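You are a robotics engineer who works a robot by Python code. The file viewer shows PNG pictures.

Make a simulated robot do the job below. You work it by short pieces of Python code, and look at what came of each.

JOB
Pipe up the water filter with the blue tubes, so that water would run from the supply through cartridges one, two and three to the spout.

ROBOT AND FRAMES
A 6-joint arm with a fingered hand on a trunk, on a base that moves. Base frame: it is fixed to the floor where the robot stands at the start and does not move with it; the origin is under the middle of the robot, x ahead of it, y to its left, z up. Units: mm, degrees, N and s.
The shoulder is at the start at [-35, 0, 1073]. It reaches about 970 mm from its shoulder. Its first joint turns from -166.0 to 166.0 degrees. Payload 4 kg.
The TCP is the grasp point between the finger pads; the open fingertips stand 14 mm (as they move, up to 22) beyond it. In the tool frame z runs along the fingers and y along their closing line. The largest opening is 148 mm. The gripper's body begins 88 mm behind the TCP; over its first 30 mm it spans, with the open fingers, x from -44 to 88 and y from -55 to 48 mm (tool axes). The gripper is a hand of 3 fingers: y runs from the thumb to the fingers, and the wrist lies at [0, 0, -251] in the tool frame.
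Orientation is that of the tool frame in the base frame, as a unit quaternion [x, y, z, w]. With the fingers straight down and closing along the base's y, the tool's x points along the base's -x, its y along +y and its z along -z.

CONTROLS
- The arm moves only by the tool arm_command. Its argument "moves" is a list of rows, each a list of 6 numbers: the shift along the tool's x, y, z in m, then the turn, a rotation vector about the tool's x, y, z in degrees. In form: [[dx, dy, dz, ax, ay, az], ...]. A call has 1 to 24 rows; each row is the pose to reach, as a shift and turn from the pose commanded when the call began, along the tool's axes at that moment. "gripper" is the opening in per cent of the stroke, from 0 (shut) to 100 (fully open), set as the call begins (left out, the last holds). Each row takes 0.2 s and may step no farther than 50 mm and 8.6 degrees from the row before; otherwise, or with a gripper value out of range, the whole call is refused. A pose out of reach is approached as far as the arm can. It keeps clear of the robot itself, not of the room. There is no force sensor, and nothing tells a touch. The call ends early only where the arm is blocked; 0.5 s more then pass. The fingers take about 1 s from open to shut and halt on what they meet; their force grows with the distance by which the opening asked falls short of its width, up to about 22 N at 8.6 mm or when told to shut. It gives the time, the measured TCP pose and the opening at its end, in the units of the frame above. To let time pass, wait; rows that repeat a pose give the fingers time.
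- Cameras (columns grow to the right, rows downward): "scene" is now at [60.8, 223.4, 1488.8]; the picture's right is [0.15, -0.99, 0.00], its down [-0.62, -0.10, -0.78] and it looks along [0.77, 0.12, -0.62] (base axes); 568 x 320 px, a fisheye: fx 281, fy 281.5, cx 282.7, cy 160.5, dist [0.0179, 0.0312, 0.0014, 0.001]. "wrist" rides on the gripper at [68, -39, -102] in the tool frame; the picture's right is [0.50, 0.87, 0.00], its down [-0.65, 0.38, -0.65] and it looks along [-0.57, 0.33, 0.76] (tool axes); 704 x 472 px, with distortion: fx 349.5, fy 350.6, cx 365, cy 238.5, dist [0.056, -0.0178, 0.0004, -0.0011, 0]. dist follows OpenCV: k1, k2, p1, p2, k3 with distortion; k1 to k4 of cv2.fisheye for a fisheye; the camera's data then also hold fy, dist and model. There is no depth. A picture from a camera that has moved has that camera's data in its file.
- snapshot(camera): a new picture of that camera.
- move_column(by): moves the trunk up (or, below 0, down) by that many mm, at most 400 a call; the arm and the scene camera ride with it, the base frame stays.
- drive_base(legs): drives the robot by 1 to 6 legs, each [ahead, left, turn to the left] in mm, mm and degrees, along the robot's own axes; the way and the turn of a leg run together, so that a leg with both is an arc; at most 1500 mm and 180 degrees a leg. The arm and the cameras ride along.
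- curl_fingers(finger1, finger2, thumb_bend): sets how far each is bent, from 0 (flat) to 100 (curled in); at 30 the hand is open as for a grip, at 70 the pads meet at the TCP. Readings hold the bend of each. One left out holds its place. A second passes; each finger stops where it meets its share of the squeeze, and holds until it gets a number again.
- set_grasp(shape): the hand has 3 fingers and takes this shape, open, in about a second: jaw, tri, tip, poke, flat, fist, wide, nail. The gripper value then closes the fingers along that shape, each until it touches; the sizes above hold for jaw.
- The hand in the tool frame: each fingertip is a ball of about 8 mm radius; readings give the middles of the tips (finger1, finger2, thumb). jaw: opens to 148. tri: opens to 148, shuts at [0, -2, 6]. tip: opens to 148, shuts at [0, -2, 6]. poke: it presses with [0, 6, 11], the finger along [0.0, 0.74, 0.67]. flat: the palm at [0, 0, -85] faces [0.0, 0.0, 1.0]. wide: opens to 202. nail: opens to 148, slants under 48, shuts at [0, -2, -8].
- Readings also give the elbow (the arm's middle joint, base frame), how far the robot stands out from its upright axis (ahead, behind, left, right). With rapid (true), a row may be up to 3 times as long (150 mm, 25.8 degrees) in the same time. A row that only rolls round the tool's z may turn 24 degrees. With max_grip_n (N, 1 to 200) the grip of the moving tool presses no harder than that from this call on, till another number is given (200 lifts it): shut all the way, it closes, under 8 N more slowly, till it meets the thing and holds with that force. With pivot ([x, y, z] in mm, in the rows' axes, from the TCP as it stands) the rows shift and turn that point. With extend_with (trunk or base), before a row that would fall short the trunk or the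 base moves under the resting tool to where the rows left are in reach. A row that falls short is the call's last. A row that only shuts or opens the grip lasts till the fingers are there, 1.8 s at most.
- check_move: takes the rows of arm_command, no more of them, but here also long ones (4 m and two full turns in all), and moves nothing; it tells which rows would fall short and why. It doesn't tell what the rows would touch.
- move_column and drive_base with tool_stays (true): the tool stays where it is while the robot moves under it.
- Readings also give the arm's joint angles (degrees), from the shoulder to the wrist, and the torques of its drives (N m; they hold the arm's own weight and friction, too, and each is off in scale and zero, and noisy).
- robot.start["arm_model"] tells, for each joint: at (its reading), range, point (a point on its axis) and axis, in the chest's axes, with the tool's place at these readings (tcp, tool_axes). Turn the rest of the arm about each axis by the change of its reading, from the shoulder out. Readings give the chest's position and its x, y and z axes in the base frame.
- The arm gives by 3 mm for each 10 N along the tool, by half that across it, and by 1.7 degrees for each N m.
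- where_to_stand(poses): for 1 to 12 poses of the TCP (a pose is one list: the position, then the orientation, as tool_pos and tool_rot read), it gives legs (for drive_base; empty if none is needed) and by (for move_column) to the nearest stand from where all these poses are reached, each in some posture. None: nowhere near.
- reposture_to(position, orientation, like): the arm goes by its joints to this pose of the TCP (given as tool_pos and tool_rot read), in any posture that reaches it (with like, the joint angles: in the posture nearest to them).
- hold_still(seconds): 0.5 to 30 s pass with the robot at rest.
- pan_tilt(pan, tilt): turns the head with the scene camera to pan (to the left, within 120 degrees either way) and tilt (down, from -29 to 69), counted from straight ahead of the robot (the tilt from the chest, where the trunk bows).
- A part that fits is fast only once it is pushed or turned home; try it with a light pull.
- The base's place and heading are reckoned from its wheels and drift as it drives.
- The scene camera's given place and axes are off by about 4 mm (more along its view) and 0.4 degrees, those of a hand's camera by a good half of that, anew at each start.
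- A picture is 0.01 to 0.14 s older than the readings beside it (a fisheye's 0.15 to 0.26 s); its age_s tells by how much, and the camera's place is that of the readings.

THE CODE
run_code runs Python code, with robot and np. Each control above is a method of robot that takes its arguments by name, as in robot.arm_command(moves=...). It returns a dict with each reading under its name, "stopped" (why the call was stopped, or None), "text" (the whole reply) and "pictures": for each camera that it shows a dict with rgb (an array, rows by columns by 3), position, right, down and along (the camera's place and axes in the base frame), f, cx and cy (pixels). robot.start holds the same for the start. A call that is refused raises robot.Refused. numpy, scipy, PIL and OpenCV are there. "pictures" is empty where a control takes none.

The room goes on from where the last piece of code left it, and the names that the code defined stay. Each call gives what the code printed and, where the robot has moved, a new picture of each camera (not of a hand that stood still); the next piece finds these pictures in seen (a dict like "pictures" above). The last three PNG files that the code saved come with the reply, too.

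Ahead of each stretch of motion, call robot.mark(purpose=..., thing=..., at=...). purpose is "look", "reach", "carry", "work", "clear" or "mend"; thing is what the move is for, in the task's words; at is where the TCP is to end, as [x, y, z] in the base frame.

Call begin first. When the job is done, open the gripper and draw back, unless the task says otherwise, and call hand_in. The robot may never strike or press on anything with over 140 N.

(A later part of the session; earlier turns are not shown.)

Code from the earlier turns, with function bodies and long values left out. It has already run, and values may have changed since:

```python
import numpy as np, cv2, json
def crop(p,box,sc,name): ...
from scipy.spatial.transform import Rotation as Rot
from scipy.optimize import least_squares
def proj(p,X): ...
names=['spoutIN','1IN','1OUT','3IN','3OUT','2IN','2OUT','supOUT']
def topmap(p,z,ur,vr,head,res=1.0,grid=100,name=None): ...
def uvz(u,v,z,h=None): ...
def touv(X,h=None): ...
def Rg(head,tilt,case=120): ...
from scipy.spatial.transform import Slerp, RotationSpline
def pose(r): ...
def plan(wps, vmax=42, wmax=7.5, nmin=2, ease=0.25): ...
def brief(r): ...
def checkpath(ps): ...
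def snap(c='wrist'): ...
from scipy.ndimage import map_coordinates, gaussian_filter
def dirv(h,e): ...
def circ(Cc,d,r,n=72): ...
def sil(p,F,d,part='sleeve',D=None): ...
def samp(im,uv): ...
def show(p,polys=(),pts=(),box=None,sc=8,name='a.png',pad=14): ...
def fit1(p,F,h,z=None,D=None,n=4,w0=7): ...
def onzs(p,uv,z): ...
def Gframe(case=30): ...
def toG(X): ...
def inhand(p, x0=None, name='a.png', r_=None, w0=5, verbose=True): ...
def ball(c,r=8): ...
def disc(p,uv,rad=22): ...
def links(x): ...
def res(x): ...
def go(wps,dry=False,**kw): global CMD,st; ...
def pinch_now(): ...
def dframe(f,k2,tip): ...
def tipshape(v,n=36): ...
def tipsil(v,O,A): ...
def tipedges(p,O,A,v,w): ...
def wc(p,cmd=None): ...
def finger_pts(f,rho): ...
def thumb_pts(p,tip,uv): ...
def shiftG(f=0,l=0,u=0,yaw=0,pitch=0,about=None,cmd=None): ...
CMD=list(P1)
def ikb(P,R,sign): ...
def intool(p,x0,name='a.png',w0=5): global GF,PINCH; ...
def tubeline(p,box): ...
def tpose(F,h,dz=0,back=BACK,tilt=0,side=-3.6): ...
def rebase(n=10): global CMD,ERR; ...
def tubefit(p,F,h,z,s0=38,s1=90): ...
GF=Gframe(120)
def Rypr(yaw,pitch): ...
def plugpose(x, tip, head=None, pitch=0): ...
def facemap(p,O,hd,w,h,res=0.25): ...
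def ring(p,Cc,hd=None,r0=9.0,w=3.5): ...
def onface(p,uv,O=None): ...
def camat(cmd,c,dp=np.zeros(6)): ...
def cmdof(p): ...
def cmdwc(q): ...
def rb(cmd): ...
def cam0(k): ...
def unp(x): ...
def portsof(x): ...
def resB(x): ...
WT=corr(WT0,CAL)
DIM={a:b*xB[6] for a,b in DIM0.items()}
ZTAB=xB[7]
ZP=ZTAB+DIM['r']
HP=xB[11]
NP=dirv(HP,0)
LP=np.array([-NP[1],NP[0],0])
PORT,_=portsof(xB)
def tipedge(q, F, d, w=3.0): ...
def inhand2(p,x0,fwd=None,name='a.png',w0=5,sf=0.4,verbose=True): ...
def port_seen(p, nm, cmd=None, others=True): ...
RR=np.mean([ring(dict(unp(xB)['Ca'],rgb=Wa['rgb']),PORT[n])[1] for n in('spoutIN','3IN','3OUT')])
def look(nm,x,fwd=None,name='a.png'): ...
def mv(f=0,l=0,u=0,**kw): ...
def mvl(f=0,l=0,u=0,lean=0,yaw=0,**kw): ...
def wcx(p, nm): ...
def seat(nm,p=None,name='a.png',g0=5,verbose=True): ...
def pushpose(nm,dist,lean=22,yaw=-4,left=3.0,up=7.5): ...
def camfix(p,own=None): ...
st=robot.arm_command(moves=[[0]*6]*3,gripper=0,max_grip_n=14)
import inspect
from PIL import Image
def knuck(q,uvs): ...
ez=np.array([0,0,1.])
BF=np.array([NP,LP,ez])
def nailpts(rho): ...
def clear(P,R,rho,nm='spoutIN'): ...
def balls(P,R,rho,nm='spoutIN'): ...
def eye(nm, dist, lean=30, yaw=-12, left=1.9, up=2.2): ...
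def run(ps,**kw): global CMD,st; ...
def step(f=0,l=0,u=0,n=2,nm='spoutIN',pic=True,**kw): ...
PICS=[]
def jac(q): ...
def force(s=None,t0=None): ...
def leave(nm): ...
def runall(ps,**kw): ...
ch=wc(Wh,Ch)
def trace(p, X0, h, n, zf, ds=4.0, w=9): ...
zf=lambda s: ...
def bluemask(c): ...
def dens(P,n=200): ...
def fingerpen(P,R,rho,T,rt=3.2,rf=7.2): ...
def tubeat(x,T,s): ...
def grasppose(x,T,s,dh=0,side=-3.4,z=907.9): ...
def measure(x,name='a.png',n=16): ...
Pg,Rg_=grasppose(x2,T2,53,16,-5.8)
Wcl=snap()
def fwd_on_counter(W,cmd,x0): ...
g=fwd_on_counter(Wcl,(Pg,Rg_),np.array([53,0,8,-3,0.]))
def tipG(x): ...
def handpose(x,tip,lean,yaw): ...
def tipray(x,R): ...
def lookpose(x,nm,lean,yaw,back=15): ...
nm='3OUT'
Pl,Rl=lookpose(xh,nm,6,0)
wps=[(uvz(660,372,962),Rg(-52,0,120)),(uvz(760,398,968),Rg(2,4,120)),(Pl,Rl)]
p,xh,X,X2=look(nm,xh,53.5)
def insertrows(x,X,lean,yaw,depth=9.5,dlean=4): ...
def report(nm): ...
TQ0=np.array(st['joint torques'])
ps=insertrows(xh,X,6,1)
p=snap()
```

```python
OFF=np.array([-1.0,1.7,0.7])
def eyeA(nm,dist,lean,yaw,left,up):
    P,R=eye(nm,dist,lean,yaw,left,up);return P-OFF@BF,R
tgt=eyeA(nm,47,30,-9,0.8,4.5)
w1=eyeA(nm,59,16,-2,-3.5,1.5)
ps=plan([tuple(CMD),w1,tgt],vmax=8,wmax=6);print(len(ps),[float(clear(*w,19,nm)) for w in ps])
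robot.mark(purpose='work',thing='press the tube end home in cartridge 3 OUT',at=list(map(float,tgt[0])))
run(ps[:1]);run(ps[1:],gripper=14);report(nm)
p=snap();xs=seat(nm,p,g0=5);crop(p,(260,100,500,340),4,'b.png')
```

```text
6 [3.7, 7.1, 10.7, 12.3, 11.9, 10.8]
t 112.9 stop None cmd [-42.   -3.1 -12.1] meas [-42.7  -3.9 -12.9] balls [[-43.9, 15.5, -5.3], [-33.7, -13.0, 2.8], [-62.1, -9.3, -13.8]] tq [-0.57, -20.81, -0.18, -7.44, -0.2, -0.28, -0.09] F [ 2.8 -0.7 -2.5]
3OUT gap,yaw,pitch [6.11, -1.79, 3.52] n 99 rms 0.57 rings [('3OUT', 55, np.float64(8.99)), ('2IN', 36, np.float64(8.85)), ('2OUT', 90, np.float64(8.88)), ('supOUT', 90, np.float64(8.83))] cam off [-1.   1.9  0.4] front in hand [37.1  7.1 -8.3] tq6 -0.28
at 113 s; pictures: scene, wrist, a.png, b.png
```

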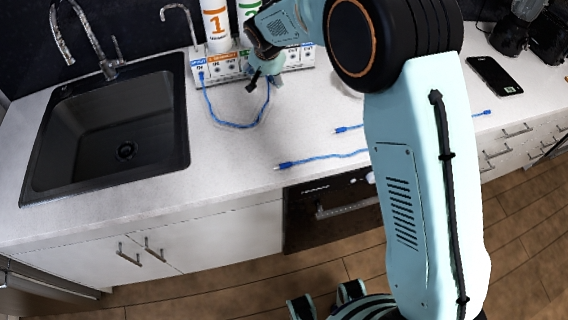

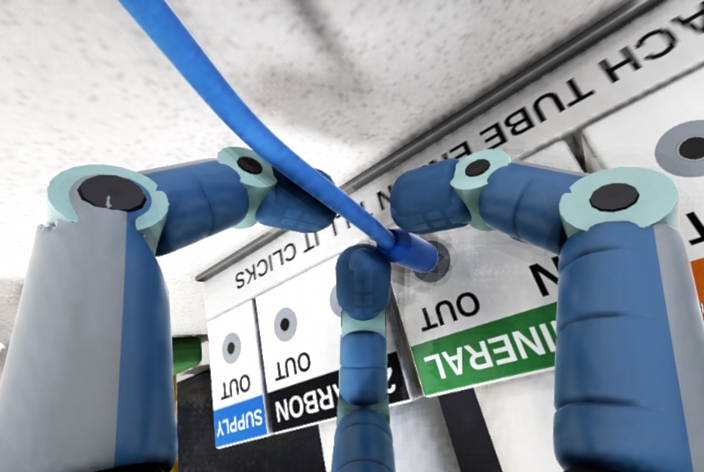

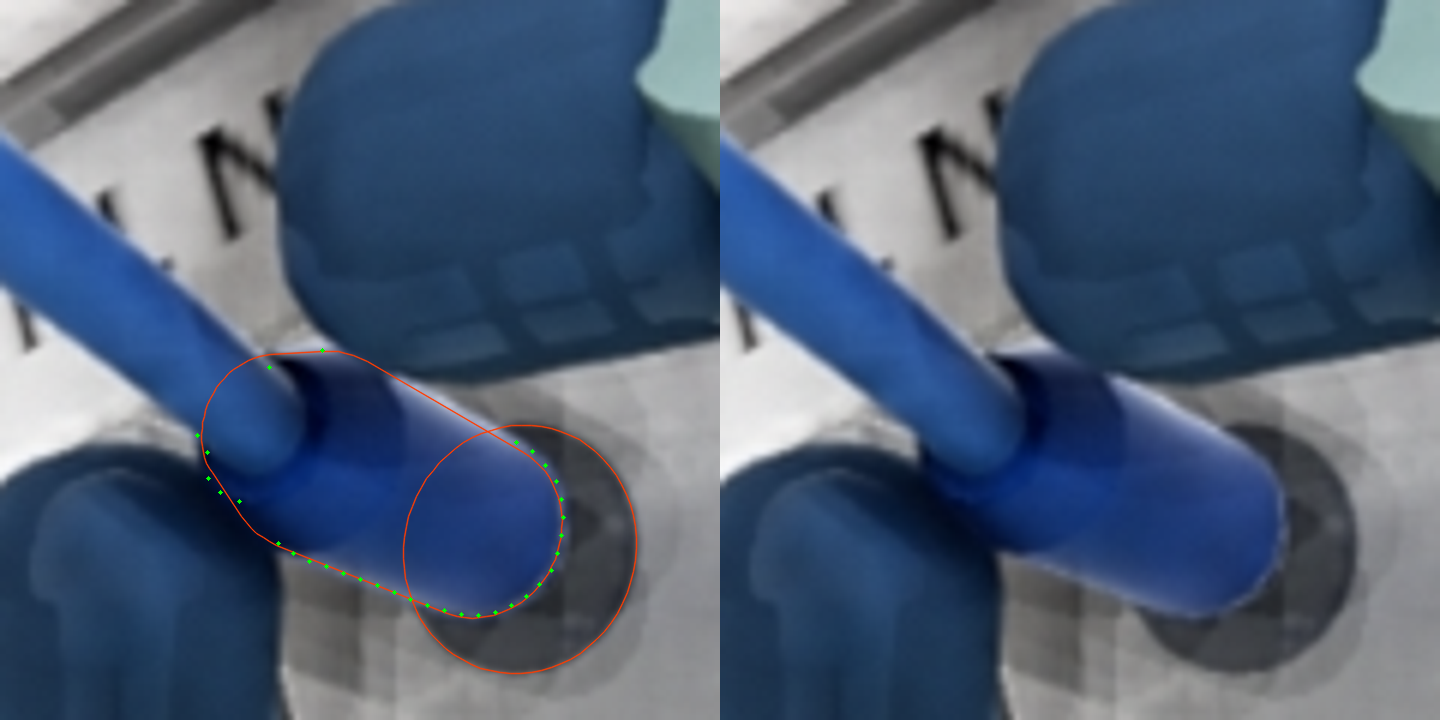

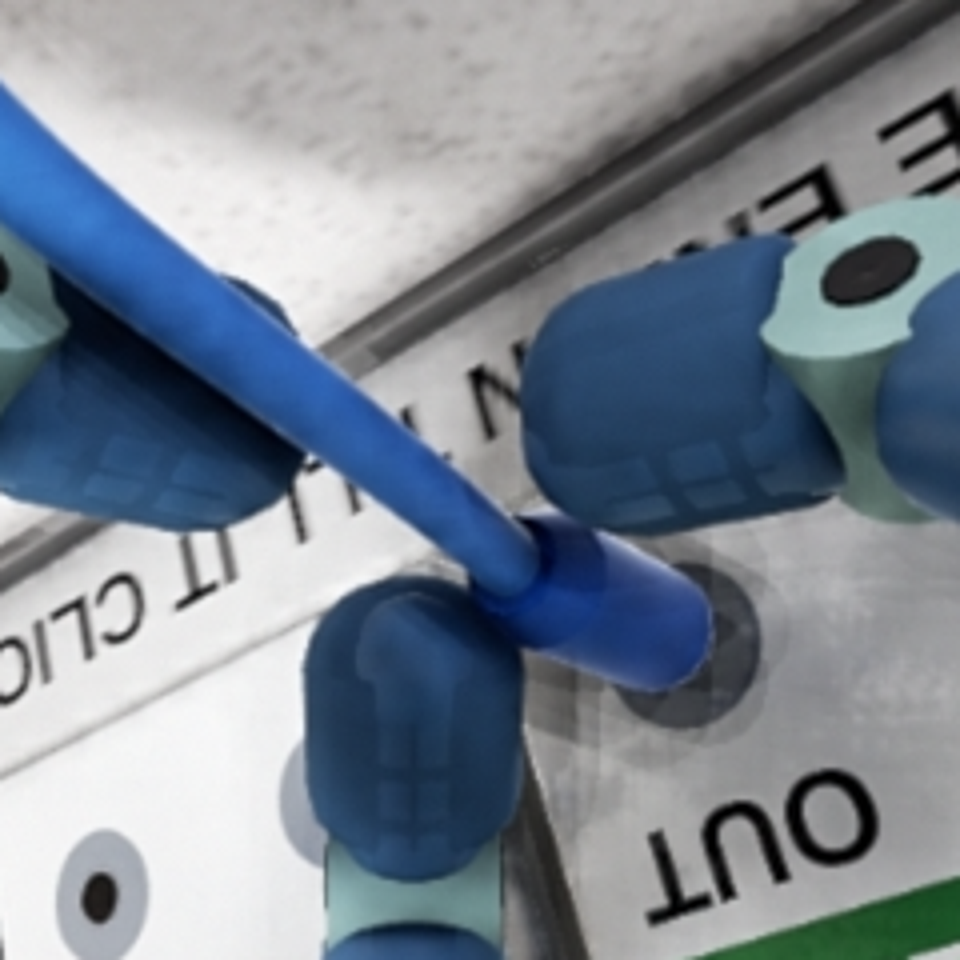

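```python
def closepush(nm,d0=49,left0=1.5,up0=3.8,d1=29,left1=4.3,up1=1.4):
    global TQ0
    g=eyeA(nm,d0,30,-12,left0,up0)
    run(plan([tuple(CMD),g],nmin=2,vmax=5,wmax=3)+[g]*2,gripper=0,max_grip_n=4);TQ0=np.array(st['joint torques']);report(nm)
    W=snap();b=balls(*CMD,st['fingertips'],nm)
    return W,b
Wc_,b=closepush(nm)
xs=seat(nm,Wc_,g0=5);crop(Wc_,(260,100,500,340),4,'b.png')
```

```text
t 114.4 stop None cmd [-44.1  -4.  -11.4] meas [-44.3  -4.4 -12. ] balls [[-44.7, 10.7, -5.8], [-42.1, -9.1, -0.9], [-58.8, -7.6, -9.8]] tq [-1.17, -20.07, -0.12, -6.87, -0.12, -0.25, -0.07] F [0. 0. 0.]
3OUT gap,yaw,pitch [7.08, -5.24, 1.51] n 79 rms 0.64 rings [('3OUT', 41, np.float64(9.01)), ('2OUT', 90, np.float64(8.84)), ('supOUT', 90, np.float64(8.78))] cam off [-1.7  2.6  1.4] front in hand [ 37.3  10.1 -10.2] tq6 -0.25
at 114 s; pictures: scene, wrist, a.png, b.png
```

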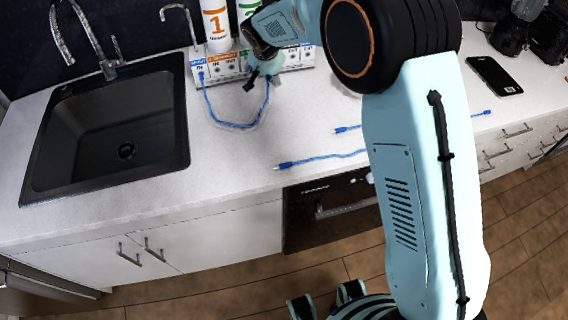

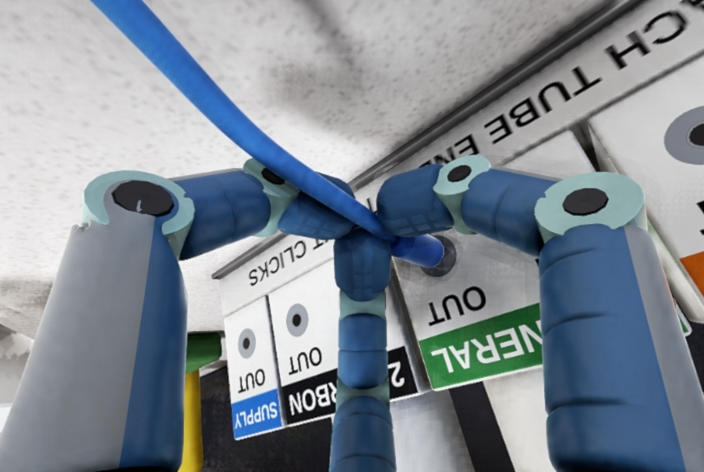

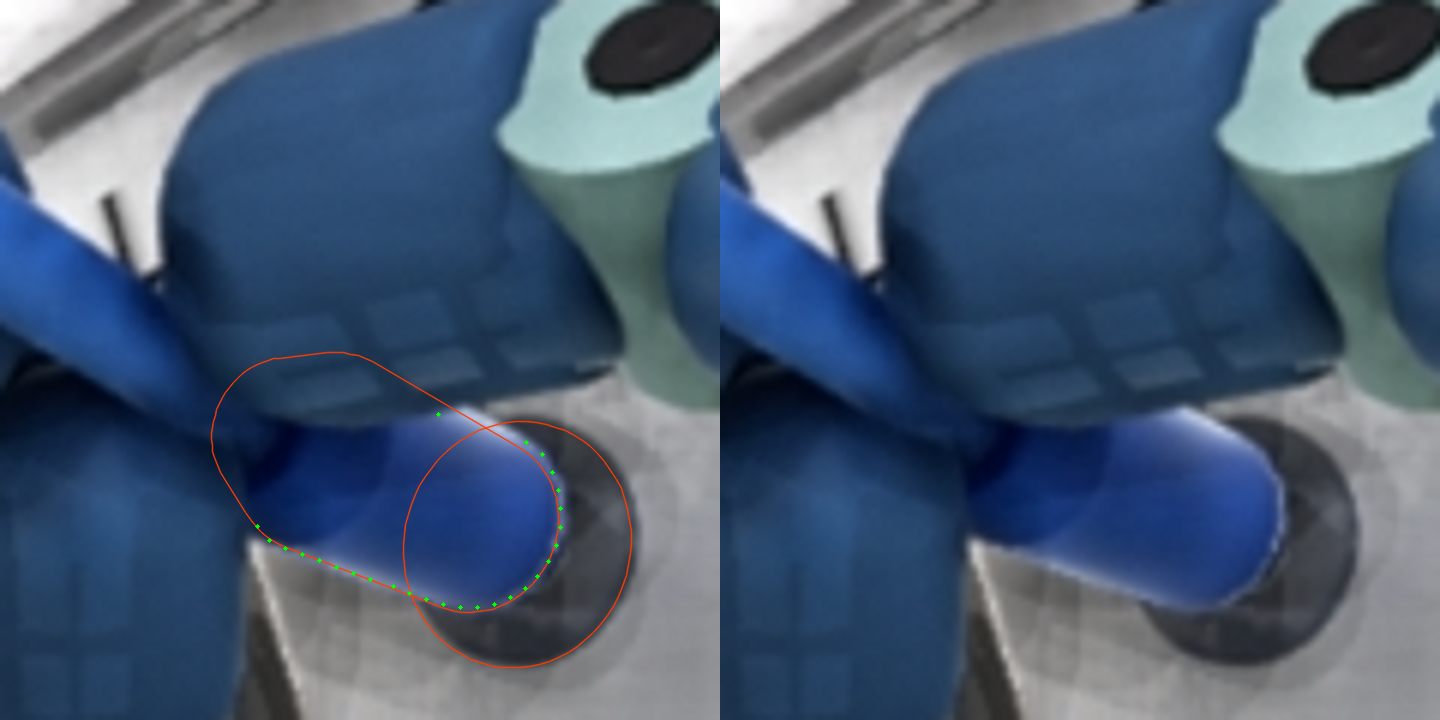

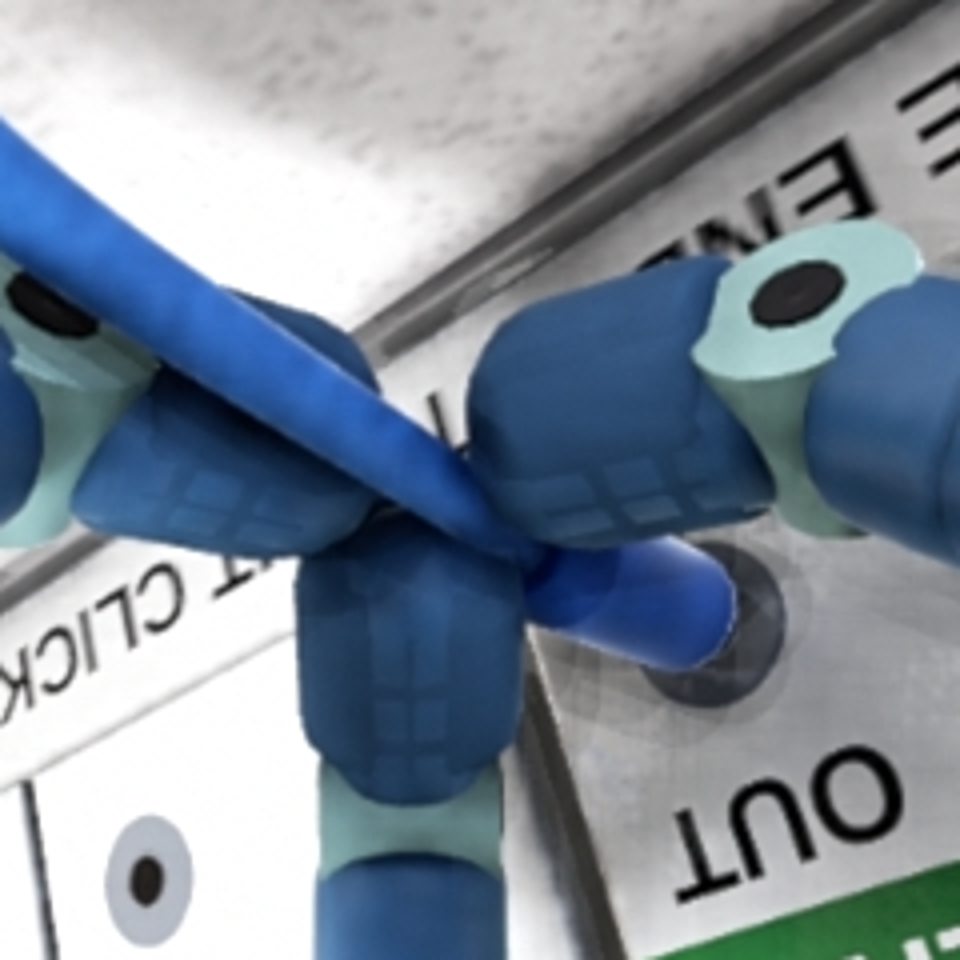

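```python
def pushhome(nm,give=0.7,d1=29):
    b=balls(*CMD,st['fingertips'],nm)+OFF;mid=(b[0]+b[1])/2
    P0,R=CMD;f=-d1-((BF@(P0+R@[0,0,-8.]-PORT[nm]))[0]+OFF[0]);l=-mid[1];u=-mid[2]-0.4
    print('push',round(f,1),'left',round(l,1),'up',round(u,1))
    fr=[(.15,.5,0),(.35,.9,0),(.55,1,.3),(.75,1,.6),(.9,1,.85),(1,1,1)]
    run([(P0+a*f*NP+(b_*l-c*give)*LP+b_*u*ez,R) for a,b_,c in fr],max_grip_n=6);report(nm)
    W=snap();x=seat(nm,W,g0=2);return W,x
OFF=np.array([-1.3,2.2,0.9])
Wp_,xs=pushhome(nm)
```

```text
push 20.3 left -3.0 up 2.0
t 115.9 stop None cmd [-23.8  -7.7  -9.4] meas [-28.9  -7.5  -8.7] balls [[-29.0, 5.2, -3.8], [-27.2, -13.9, 0.4], [-38.1, -10.7, -6.5]] tq [1.52, -23.51, -0.16, -12.07, -0.71, -2.63, -0.09] F [11.2 -1.8  2.7]
3OUT gap,yaw,pitch [-0.36, -0.78, -1.95] n 90 rms 0.33 rings [] cam off [0. 0. 0.] front in hand [23.8 12.6 -2.9] tq6 -2.63
at 116 s; pictures: scene, wrist, a.png
```

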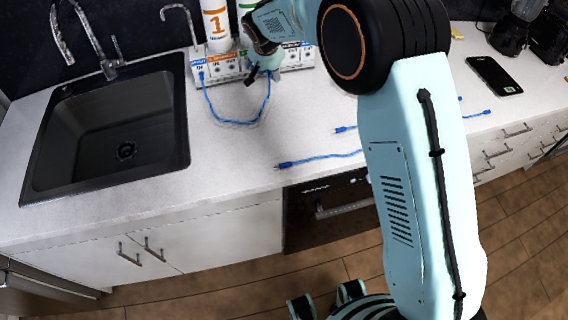

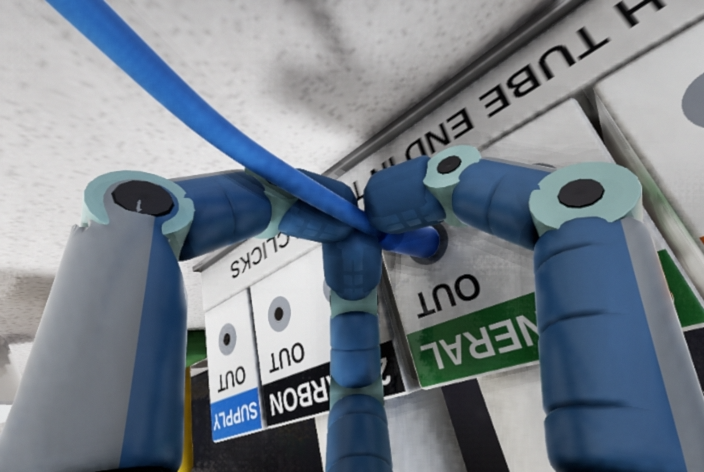

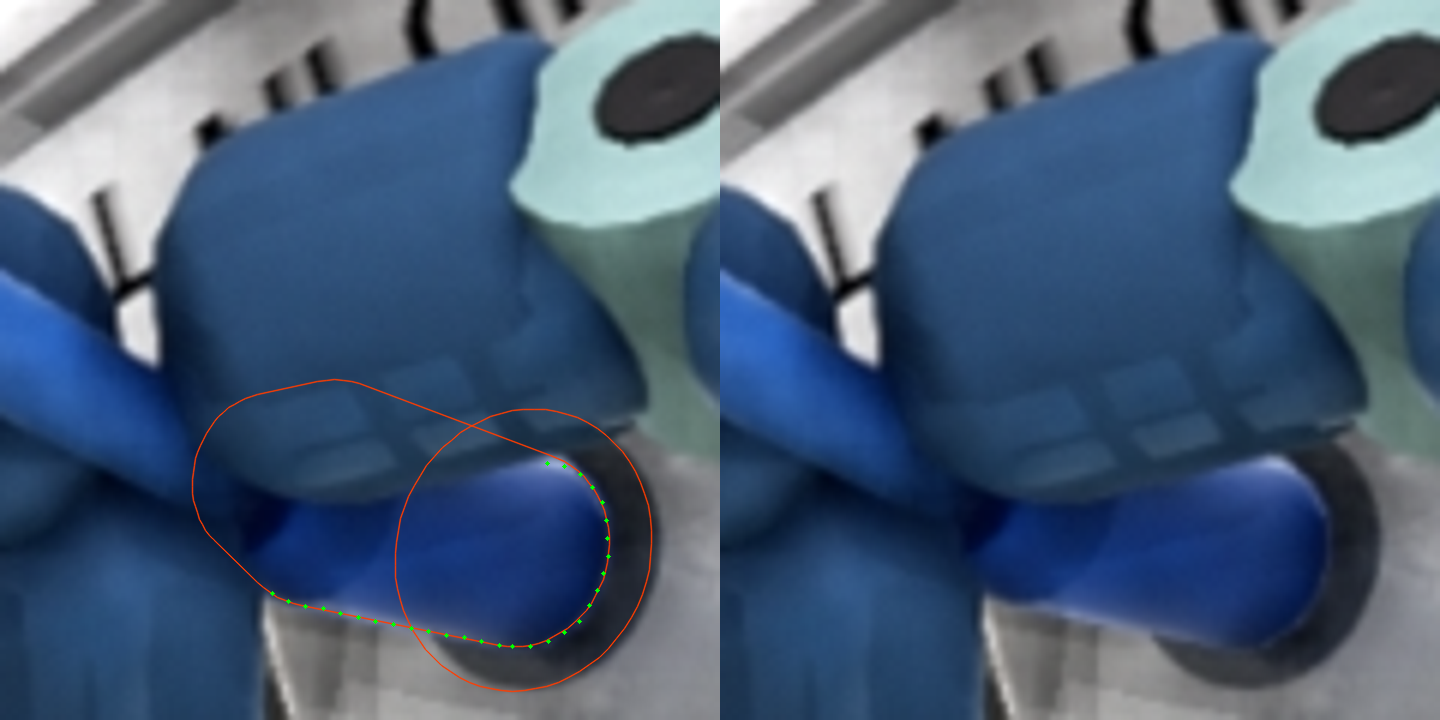

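```python
src=inspect.getsource(camfix).replace('abs(r-RR)<.5','abs(r-RR)<.8').replace('np.linalg.norm(X-PORT[n])<9','np.linalg.norm(X-PORT[n])<10');exec(src)
xs=seat(nm,Wp_,g0=2)
c_=wc(Wp_)
for n in names:
    try: X,r,k,md=ring(c_,PORT[n]);print(n,(BF@(X-PORT[n])).round(1),round(r,2),k,round(md,3))
    except Exception as e: print(n,'fail')
```

```text
3OUT gap,yaw,pitch [-1.44, 2.15, 1.48] n 91 rms 0.92 rings [('2OUT', 90, np.float64(8.43))] cam off [-7.1  3.5  1.9] front in hand [30.3 10.9 -8.8] tq6 -2.63
spoutIN [  0.  461.2 186.9] 512.52 14 0.019
1IN [  0.    3.7 -16. ] 27.13 21 0.209
1OUT [-0.  -4.1  0.5] 7.52 68 0.269
3IN [ 0.  -2.9  2.9] 11.74 9 0.031
3OUT [0.  0.6 0.7] 8.44 14 0.02
2IN [0.  2.6 0.5] 8.21 21 0.024
2OUT [-0.   4.7  0.5] 8.43 90 0.043
supOUT [ 0.  -1.5 -1.1] 9.13 11 0.688
at 116 s; pictures: a.png
```

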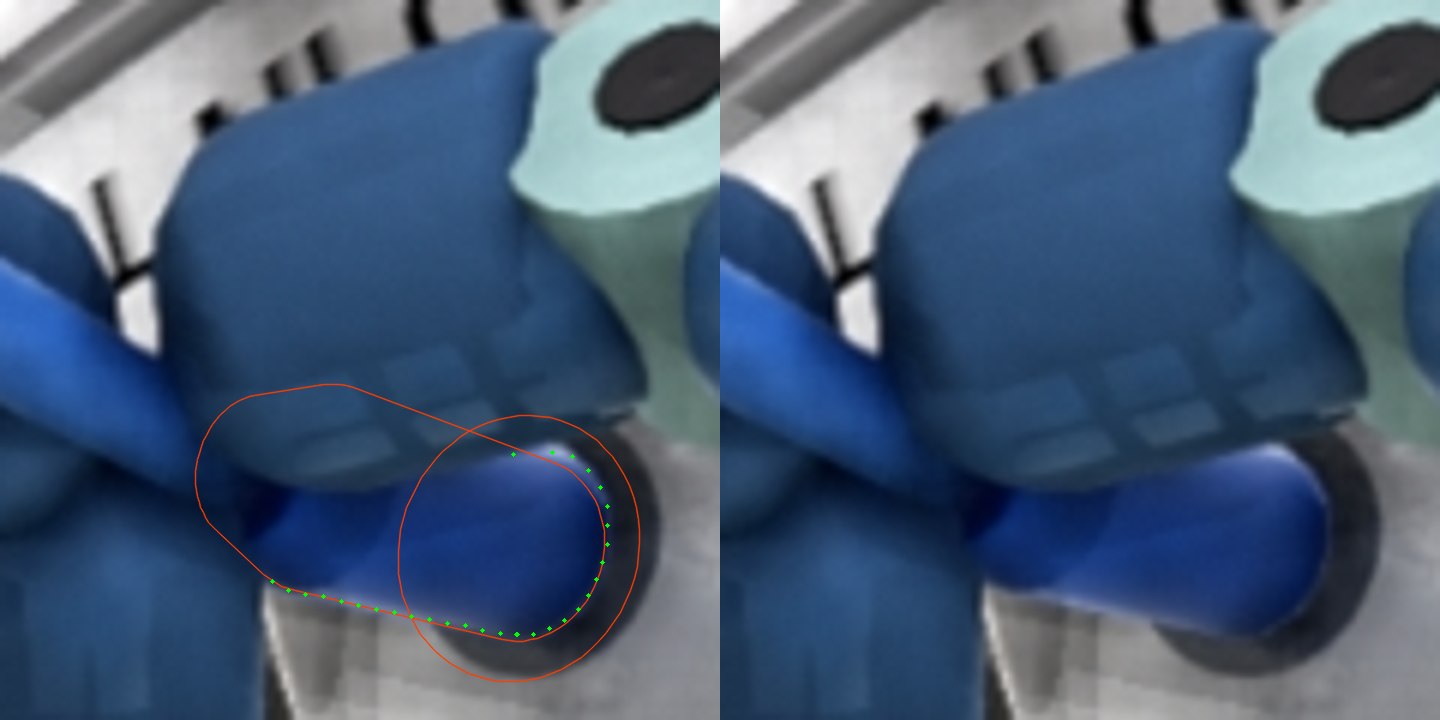

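```python
def concentric(W,cmd,nm,name=None,a0=-150,a1=-10):
    c_=wc(W,cmd);X=PORT[nm];c=np.zeros(2);out={}
    def pts(c,r,w,kind,angs):
        th=np.radians(angs);dv=np.c_[np.cos(th),np.sin(th)];rs=np.arange(r-w-1.2,r+w+1.2,.1);q=c+dv[:,None,:]*rs[None,:,None]
        col=samp(W['rgb'],proj(c_,(X+q[...,:1]*LP+q[...,1:]*ez).reshape(-1,3))).reshape(len(th),-1,3);o=[]
        for k_,cl in enumerate(col):
            sig=cl[:,0] if kind=='ring' else -(cl[:,2]-cl[:,1]);g=np.gradient(gaussian_filter(sig,3));g[:12]=0;g[-12:]=0;j=g.argmax()
            if j<12: continue
            ci,co=cl[j-11],cl[j+11]
            ok=(abs(ci[2]-ci[0])<30 and abs(co[2]-co[0])<28 and co[0]>1.3*ci[0] and g[j]>.8) if kind=='ring' else (ci[2]-ci[1]>22 and co[2]-co[0]<30 and g[j]>.8)
            if ok: ww=np.clip(g[j-8:j+9]-.4*g[j],0,None);o.append(c+dv[k_]*(rs[j-8:j+9]@ww/ww.sum()))
        return np.array(o).reshape(-1,2)
    angs=np.arange(-40,150,3.)
    for it in range(4):
        pr=pts(c,RR,3 if it<2 else 1.5,'ring',angs);o=least_squares(lambda x:np.r_[np.linalg.norm(pr-x[:2],axis=1)-x[2],(x[2]-8.75)*1.5],np.r_[c,RR],loss='cauchy',f_scale=.15);c,r=o.x[:2],o.x[2]
    cs_=c.copy()
    for it in range(4):
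        pp=pts(cs_,5.9,2.5 if it<2 else 1.3,'sl',np.arange(-10,100,3.));o=least_squares(lambda x:np.linalg.norm(pp-x[:2],axis=1)-6.2*r/RR,cs_,loss='cauchy',f_scale=.15);cs_=o.x
    v=BF@(X-c_['position']);v=v[1:]/v[0];d=cs_-c;g=-(d@v)/(v@v) if False else (d@v)/(v@v)
    print(nm,'ring',c.round(2),round(r,2),len(pr),'sleeve off',d.round(2).tolist(),len(pp),'view',v.round(2).tolist(),'gap',round(g,2))
    if name:
        u=proj(c_,X);box=(int(u[0]-35),int(u[1]-30),int(u[0]+35),int(u[1]+35));T=lambda q:proj(c_,X+q[:,:1]*LP+q[:,1:]*ez)
        return g,show(c_,[proj(c_,circ(X+c[0]*LP+c[1]*ez,NP,r)),proj(c_,circ(X+cs_[0]*LP+cs_[1]*ez,NP,6.2*r/RR))],[T(pr),T(pp)],box=box,sc=5,name=None)[0]
    return g,None
ims=[concentric(W,c,'spoutIN',True)[1] for W,c in PICS]+[concentric(Wp_,CMD,nm,True)[1]]
Image.fromarray(np.hstack(ims)).save('a.png')
```

```text
spoutIN ring [0.1 0.7] 8.83 64 sleeve off [-1.13, -1.73] 37 view [-0.42, -0.34] gap 3.68
spoutIN ring [0.7 1.6] 8.71 64 sleeve off [-1.14, -2.1] 37 view [-0.43, -0.36] gap 3.99
spoutIN ring [0.1 0.7] 8.7 57 sleeve off [-0.15, -0.21] 37 view [-0.42, -0.39] gap 0.44
spoutIN ring [-1.1 -1.6] 9.23 60 sleeve off [0.47, -0.6] 37 view [-0.39, -0.33] gap 0.05
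3OUT ring [0.7 0.5] 8.63 60 sleeve off [-0.59, -0.28] 37 view [-0.42, -0.36] gap 1.14
at 116 s; pictures: a.png
```

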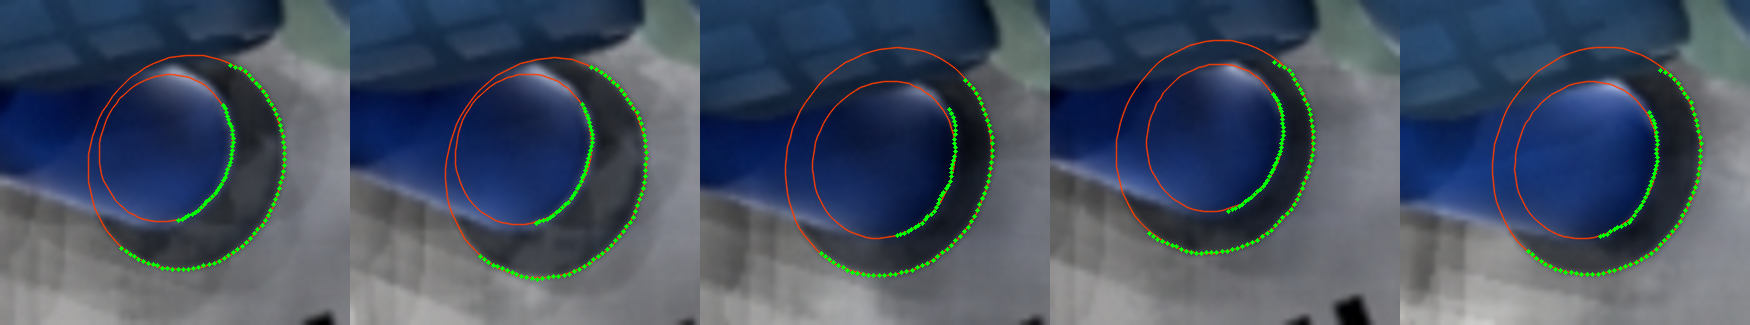

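```python
def pull(nm,d=16.5,give=1.0):
    P0,R=CMD;robot.mark(purpose='work',thing='light pull on the tube at '+LABEL[nm],at=list(map(float,P0-d*NP)))
    run([(P0+a*(-d*NP+give*LP),R) for a in(.3,.6,.85,1)],max_grip_n=4);report(nm)
    W=snap();g,im=concentric(W,CMD,nm,True);Image.fromarray(im).save('a.png');return W,g
LABEL={'spoutIN':'spout IN','1IN':'cartridge 1 IN','1OUT':'cartridge 1 OUT','3IN':'cartridge 3 IN','3OUT':'cartridge 3 OUT','2IN':'cartridge 2 IN','2OUT':'cartridge 2 OUT','supOUT':'supply OUT'}
W,g=pull(nm,17,1.5)
```

```text
t 117.0 stop None cmd [-40.8  -6.2  -9.4] meas [-37.4  -7.5  -9.8] balls [[-42.8, 6.5, -3.1], [-41.6, -11.7, 0.6], [-51.5, -8.5, -5.9]] tq [-0.72, -19.65, -0.07, -4.73, 0.15, 1.16, -0.14] F [-6.9 -0.8  0.7]
3OUT ring [-2.  -2.2] 9.17 61 sleeve off [-0.39, -0.22] 37 view [-0.38, -0.32] gap 0.9
at 117 s; pictures: scene, wrist, a.png
```

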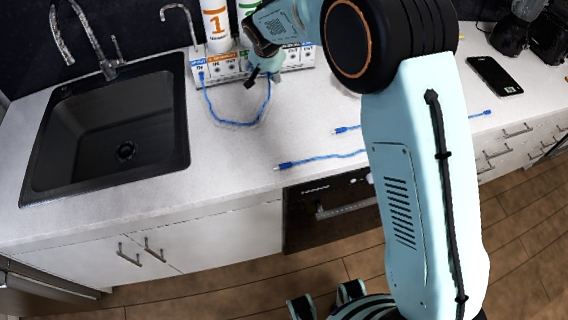

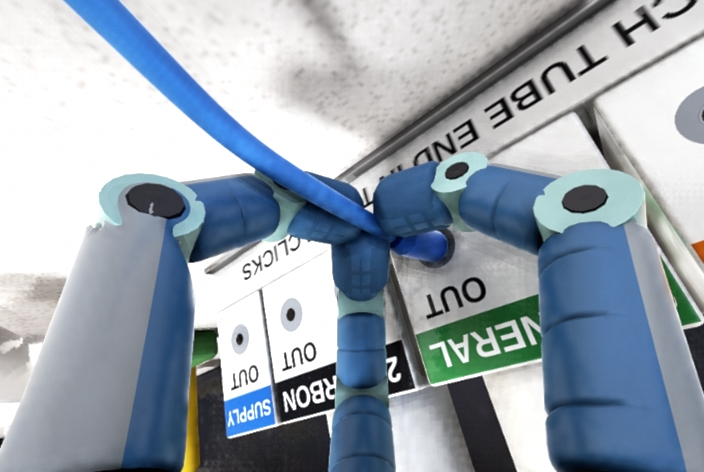

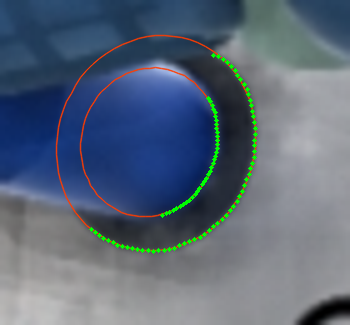

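```python
ims=[]
xA,e_,sd=fit1(ch,uvz(624,276,ZP),104,z=ZP,w0=6);print('A_l',touv(xA[:3]),xA[3],len(e_),sd)
xB_,e2_,sd=fit1(ch,uvz(586,186,ZP),104,z=ZP,w0=8);print('B_l',touv(xB_[:3]),xB_[3],len(e2_),sd)
xC,e3_,sd=fit1(ch,uvz(559,437,ZP),103,z=ZP,w0=8);print('C_l',touv(xC[:3]),xC[3],len(e3_),sd)
TA=trace(ch,xA[:3]-31*dirv(xA[3],0),xA[3]+180,22,zf);print(np.c_[touv(TA[:,:3]),TA[:,3:]].round(1)[::2])
show(ch,[sil(ch,xA[:3],dirv(xA[3],0)),sil(ch,xB_[:3],dirv(xB_[3],0))],[e_[::3],e2_[::3],proj(ch,TA[:,:3])],box=(450,190,610,390),sc=5,name='a.png')
topmap(seen['scene'],ZTAB+3,(500,920),(-330,680),13,0.7,50,'b.png');
```

```text
A_l [623.9 279.3 916.3] 106.19374301186768 66 0.24733314229484848
B_l [582.9 201.1 916.3] 102.01126696752092 69 0.19174830282316738
C_l [559.1 436.2 916.3] 102.59694381592024 204 0.3523171934821216
[[625.7 244.4 915.9   4.    7.4]
 [626.  236.4 915.2  12.    6.4]
 [626.4 228.4 914.6  20.    6.2]
 [626.7 220.4 914.   28.    6.2]
 [627.4 212.4 913.6  36.    6. ]
 [628.4 204.4 913.3  44.    6.2]
 [629.5 196.5 913.3  52.    6. ]
 [630.8 188.6 913.3  60.    6.2]]
at 117 s; pictures: a.png, b.png
```

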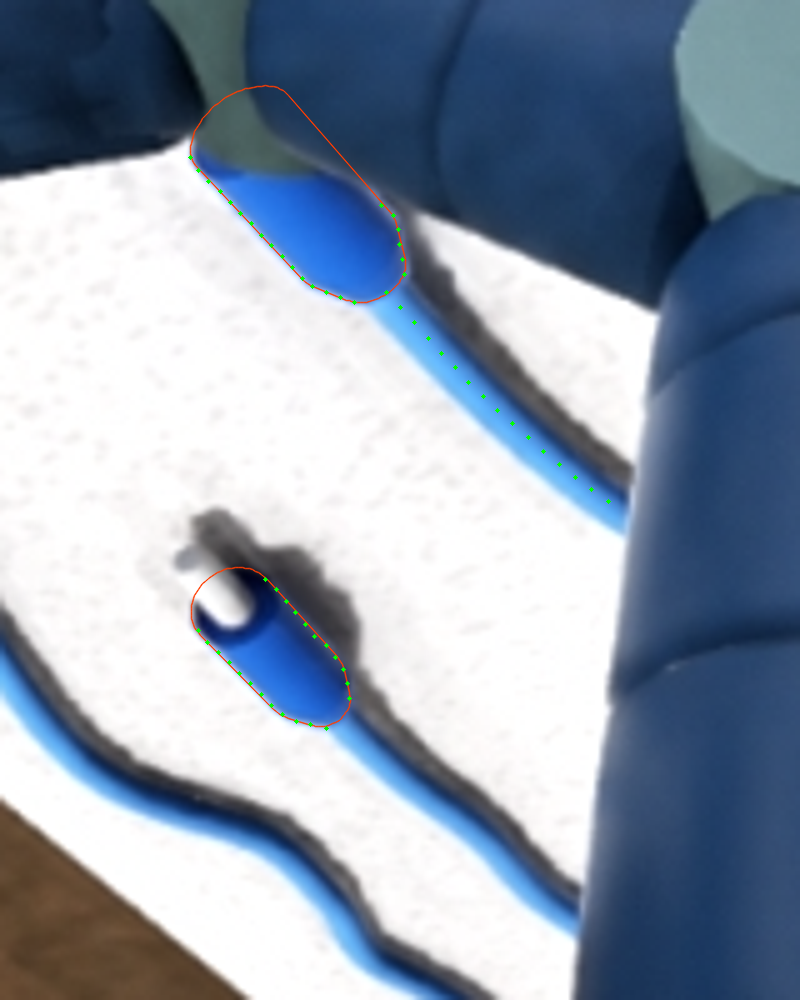

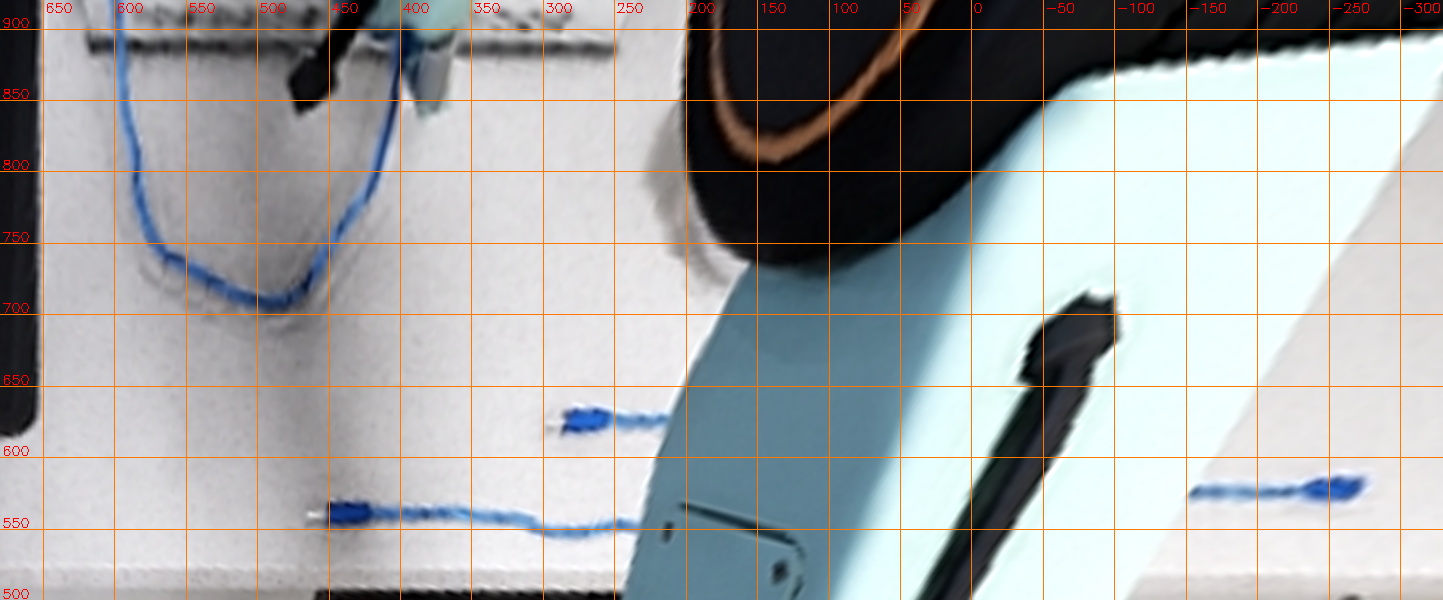

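```python
def leave(nm): return [eyeA(nm,60,20,-3,7.5,0),eyeA(nm,100,6,0,16,-32)]
def release_to(nm,Pg,Rg_,thing,via=None,dz=17,gr=19,dry=False):
    S=(CMD[0]-1*LP,CMD[1]);lv=leave(nm)
    a=Pg+[0,0,dz];d=lv[1][0]-a;d[2]=0;d/=np.linalg.norm(d)
    Rm=Slerp([0,1],Rot.from_matrix([lv[1][1],Rg_]))([.9]).as_matrix()[0]
    wps=[S]+lv+(via or [])+[(a+22*d+[0,0,30],Rm),(a,Rg_)]
    ps=[S]+plan(wps,vmax=40,wmax=7.8)
    print([touv(w[0]).round(0).tolist() for w in ps])
    if dry: checkpath(ps);return
    robot.mark(purpose='clear',thing='tube end at '+LABEL[nm],at=list(map(float,lv[1][0])))
    robot.mark(purpose='reach',thing=thing,at=list(map(float,Pg)))
    runall(ps,gripper=gr,max_grip_n=4)
Pg,Rg_=grasppose(xA,TA,53,0,-4.2)
release_to('3OUT',Pg,Rg_,'left end of the second blue tube')
x2,T2,c2=measure(xA)
```

```text
[[848.0, 396.0, 957.0], [847.0, 396.0, 957.0], [841.0, 395.0, 958.0], [828.0, 393.0, 961.0], [804.0, 389.0, 983.0], [784.0, 383.0, 990.0], [768.0, 375.0, 990.0], [754.0, 366.0, 989.0], [740.0, 354.0, 987.0], [727.0, 341.0, 985.0], [715.0, 327.0, 983.0], [703.0, 312.0, 980.0], [692.0, 297.0, 976.0], [680.0, 282.0, 972.0], [669.0, 267.0, 966.0], [657.0, 253.0, 961.0], [644.0, 240.0, 953.0], [635.0, 231.0, 935.0], [631.0, 227.0, 925.0]]
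n 19 qmin [  -8.7   18.1    0.    70.7  -23.3   30.  -139.4    0. ] qmax [ 13.9  32.4   0.  103.8   3.3  62.6   7.8   0. ] end [  13.9   19.5    0.   103.8    3.2   47.3 -139.4    0. ]
t 121.8 stopped None uvz [628.2 225.5 925.6] q [14.0, 19.6, 0.0, 103.5, 3.0, 47.7, -139.2] 
  bend [68.0, 68.0, 56.0] tips [[19.5, 11.2, -8.6], [-19.6, 10.6, -8.3], [-0.1, -22.0, -7.5]] tq [0.08, -17.6, -0.14, -6.13, -0.1, -0.01, -0.07]
plug [624.2 278.3 916.3] 106.5 163 0.21 traced [4.0, 8.0, 12.0, 16.0, 20.0, 24.0, 28.0, 32.0, 36.0, 40.0, 44.0, 48.0, 52.0, 56.0, 60.0, 64.0] [6.4, 6.4, 6.4, 6.2, 6.2, 6.0, 6.2, 6.2, 6.4, 6.4, 6.2, 6.4, 6.4, 6.4, 6.2, 6.4]
at 122 s; pictures: scene, wrist, a.png
```

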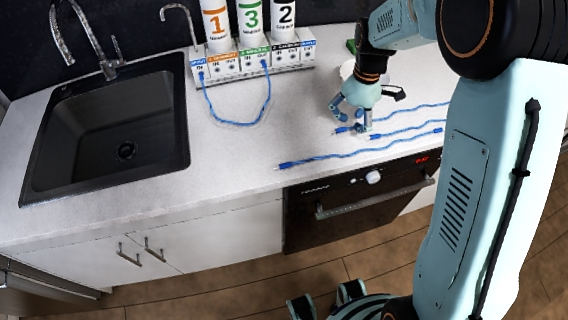

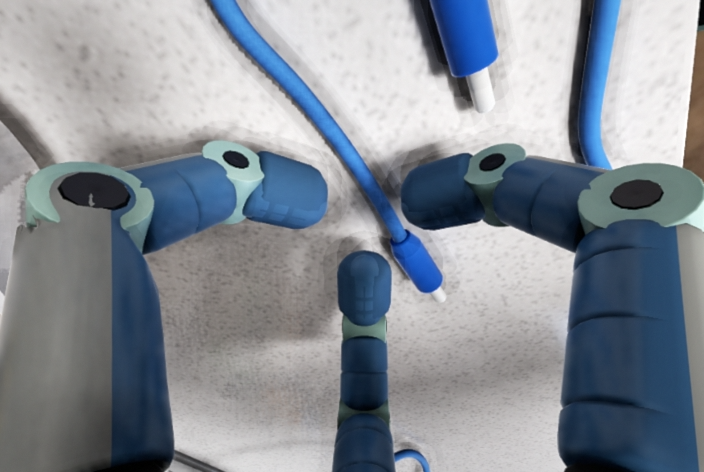

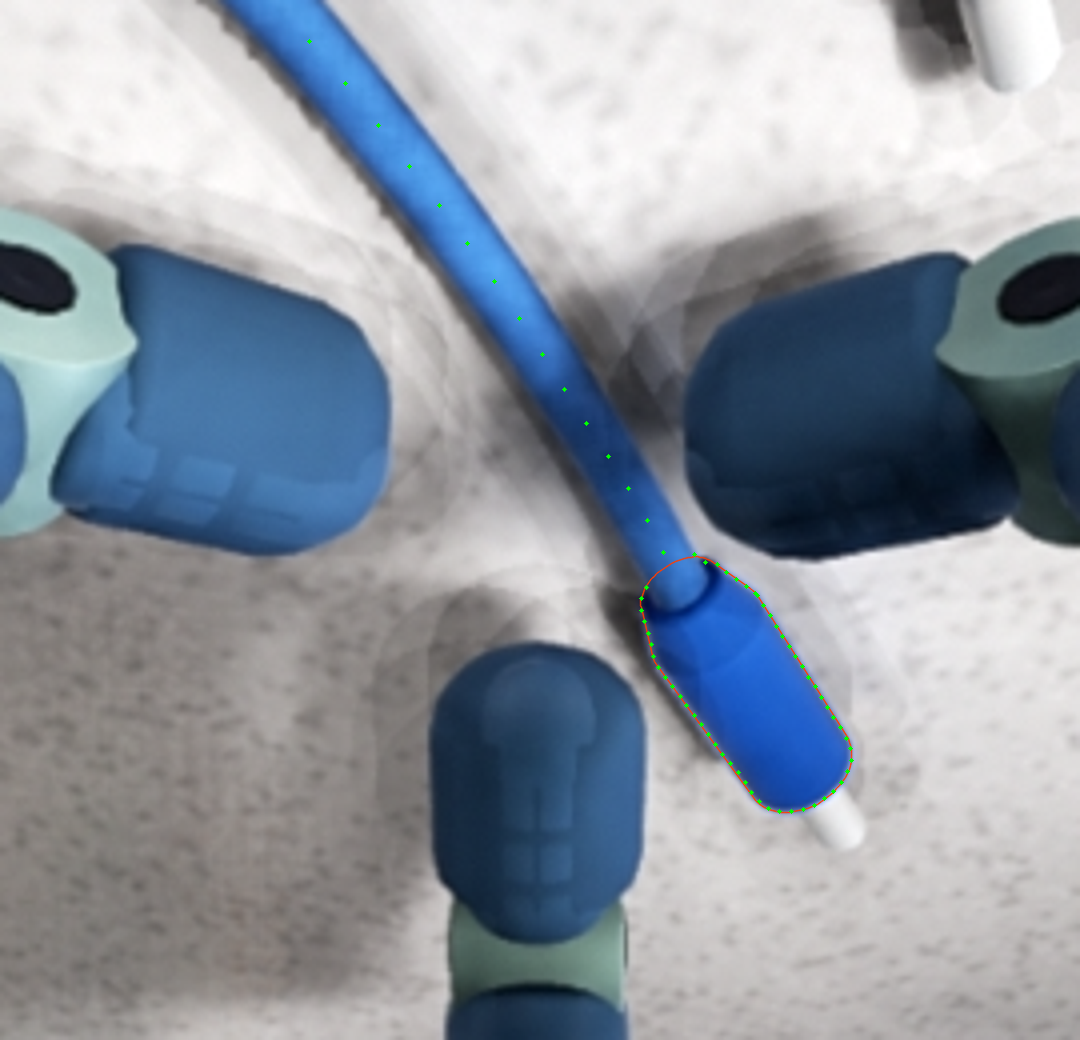

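```python
def pick(x,T,s=53,dh=0,side=-4.0,gr=13):
    global Pg,Rg_,Wcl,xh,FWD
    Pg,Rg_=grasppose(x,T,s,dh,side)
    run(plan([tuple(CMD),(Pg,Rg_)],vmax=9,wmax=6),gripper=gr);t2=st['joint torques'][1]
    run([tuple(CMD)]*4,gripper=0,max_grip_n=4);brief(st);print('tq2 at bottom',t2,'G tips',toG(st['fingertips']).round(1).tolist())
    Wcl=snap();g=fwd_on_counter(Wcl,(Pg,Rg_),np.array([s,2,8,-1,0.]));FWD=g[0]+1.0
    crop(Wcl,(280,130,500,340),4,'a.png');xh=np.array([FWD,g[1],2.6,g[1]*.8-2,-6.])
pick(x2,T2)
```

```text
t 124.8 stopped None uvz [630.9 226.  908.3] q [13.8, 21.2, 0.0, 104.0, 2.9, 45.4, -140.1] 
  bend [73.0, 73.0, 61.0] tips [[10.0, 5.8, -9.2], [-11.0, 6.1, -9.3], [0.4, -13.1, -8.6]] tq [0.39, -16.88, 0.0, -5.53, -0.05, 0.11, -0.12]
tq2 at bottom -16.96 G tips [[0.0, 11.6, 9.2], [10.8, -6.5, 9.3], [-11.5, -6.2, 8.6]]
on counter [51.6  4.5  8.4] yaw 2.1 160 0.3
at 125 s; pictures: scene, wrist, a.png
```

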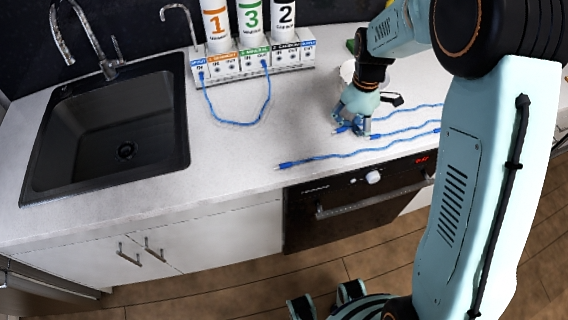

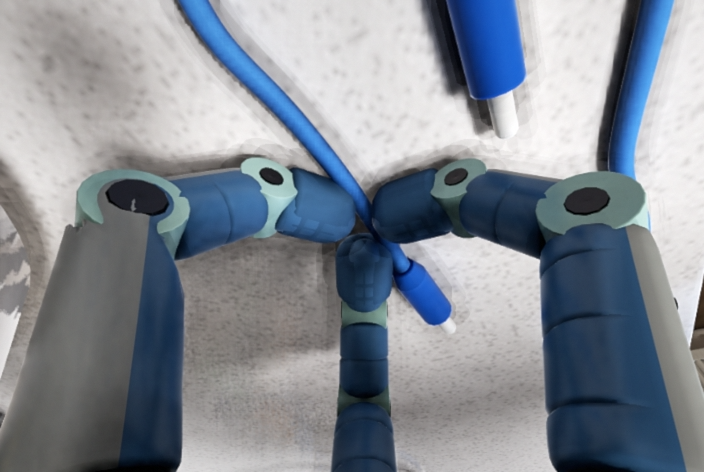

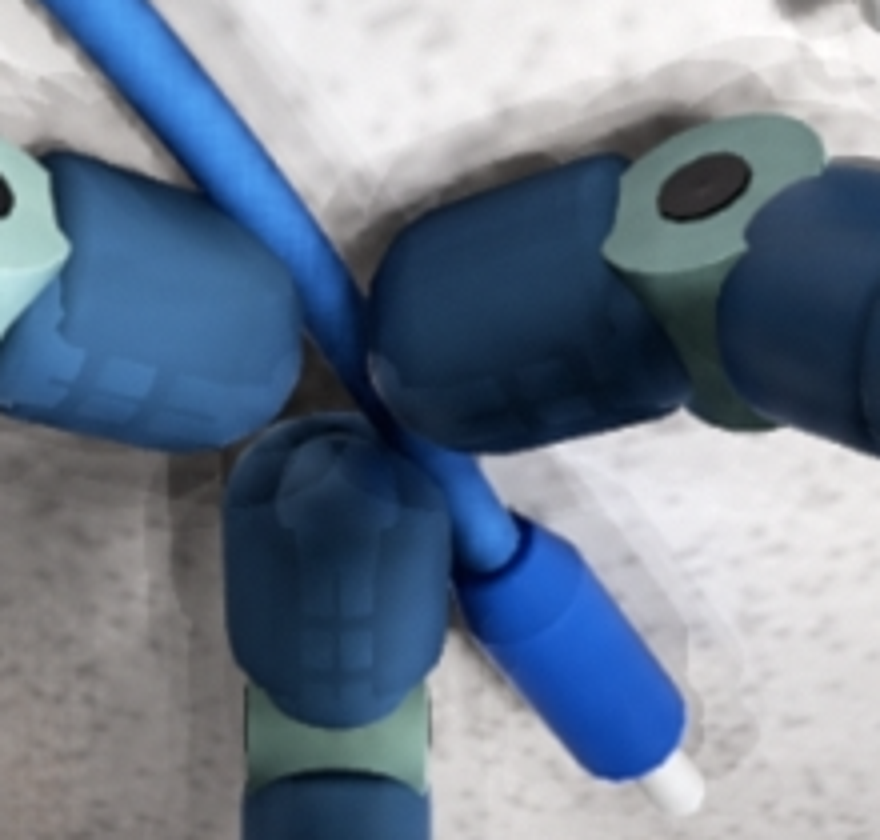

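```python
nm='3IN'
robot.mark(purpose='carry',thing='left end of the second blue tube to cartridge 3 IN',at=list(map(float,PORT[nm]-60*NP)))
def lift(f=22,u=30):
    global xh,p
    d=CMD[1]@GF[:,0]
    run(plan([tuple(CMD),(CMD[0]+.15*f*d+[0,0,u*.55],CMD[1]),(CMD[0]+f*d+[0,0,u],CMD[1])],vmax=14));brief(st);print(toG(st['fingertips']).round(1).tolist())
    p=snap();print('free');inhand2(p,xh,w0=8,name=None);xh=inhand2(p,xh,fwd=FWD,sf=.15,w0=8)
lift()
```

```text
t 126.4 stopped None uvz [628.5 246.5 939. ] q [11.5, 17.6, 0.0, 104.2, 2.2, 48.8, -137.2] 
  bend [73.0, 73.0, 61.0] tips [[10.4, 4.8, -9.1], [-10.3, 5.4, -9.0], [0.5, -12.4, -9.1]] tq [0.26, -16.94, -0.09, -6.03, 0.04, -0.04, -0.14]
[[-1.0, 11.4, 9.1], [9.8, -6.2, 9.0], [-11.0, -5.8, 9.1]]
free
inhand [52.58, 5.78, 1.4, 5.13, -6.63] n 152 32 rms 0.19 tip [66.5  7.  -0.2]
inhand [52.62, 5.77, 1.37, 5.13, -6.62] n 152 32 rms 0.2 tip [66.6  7.  -0.3]
at 126 s; pictures: scene, wrist, a.png
```

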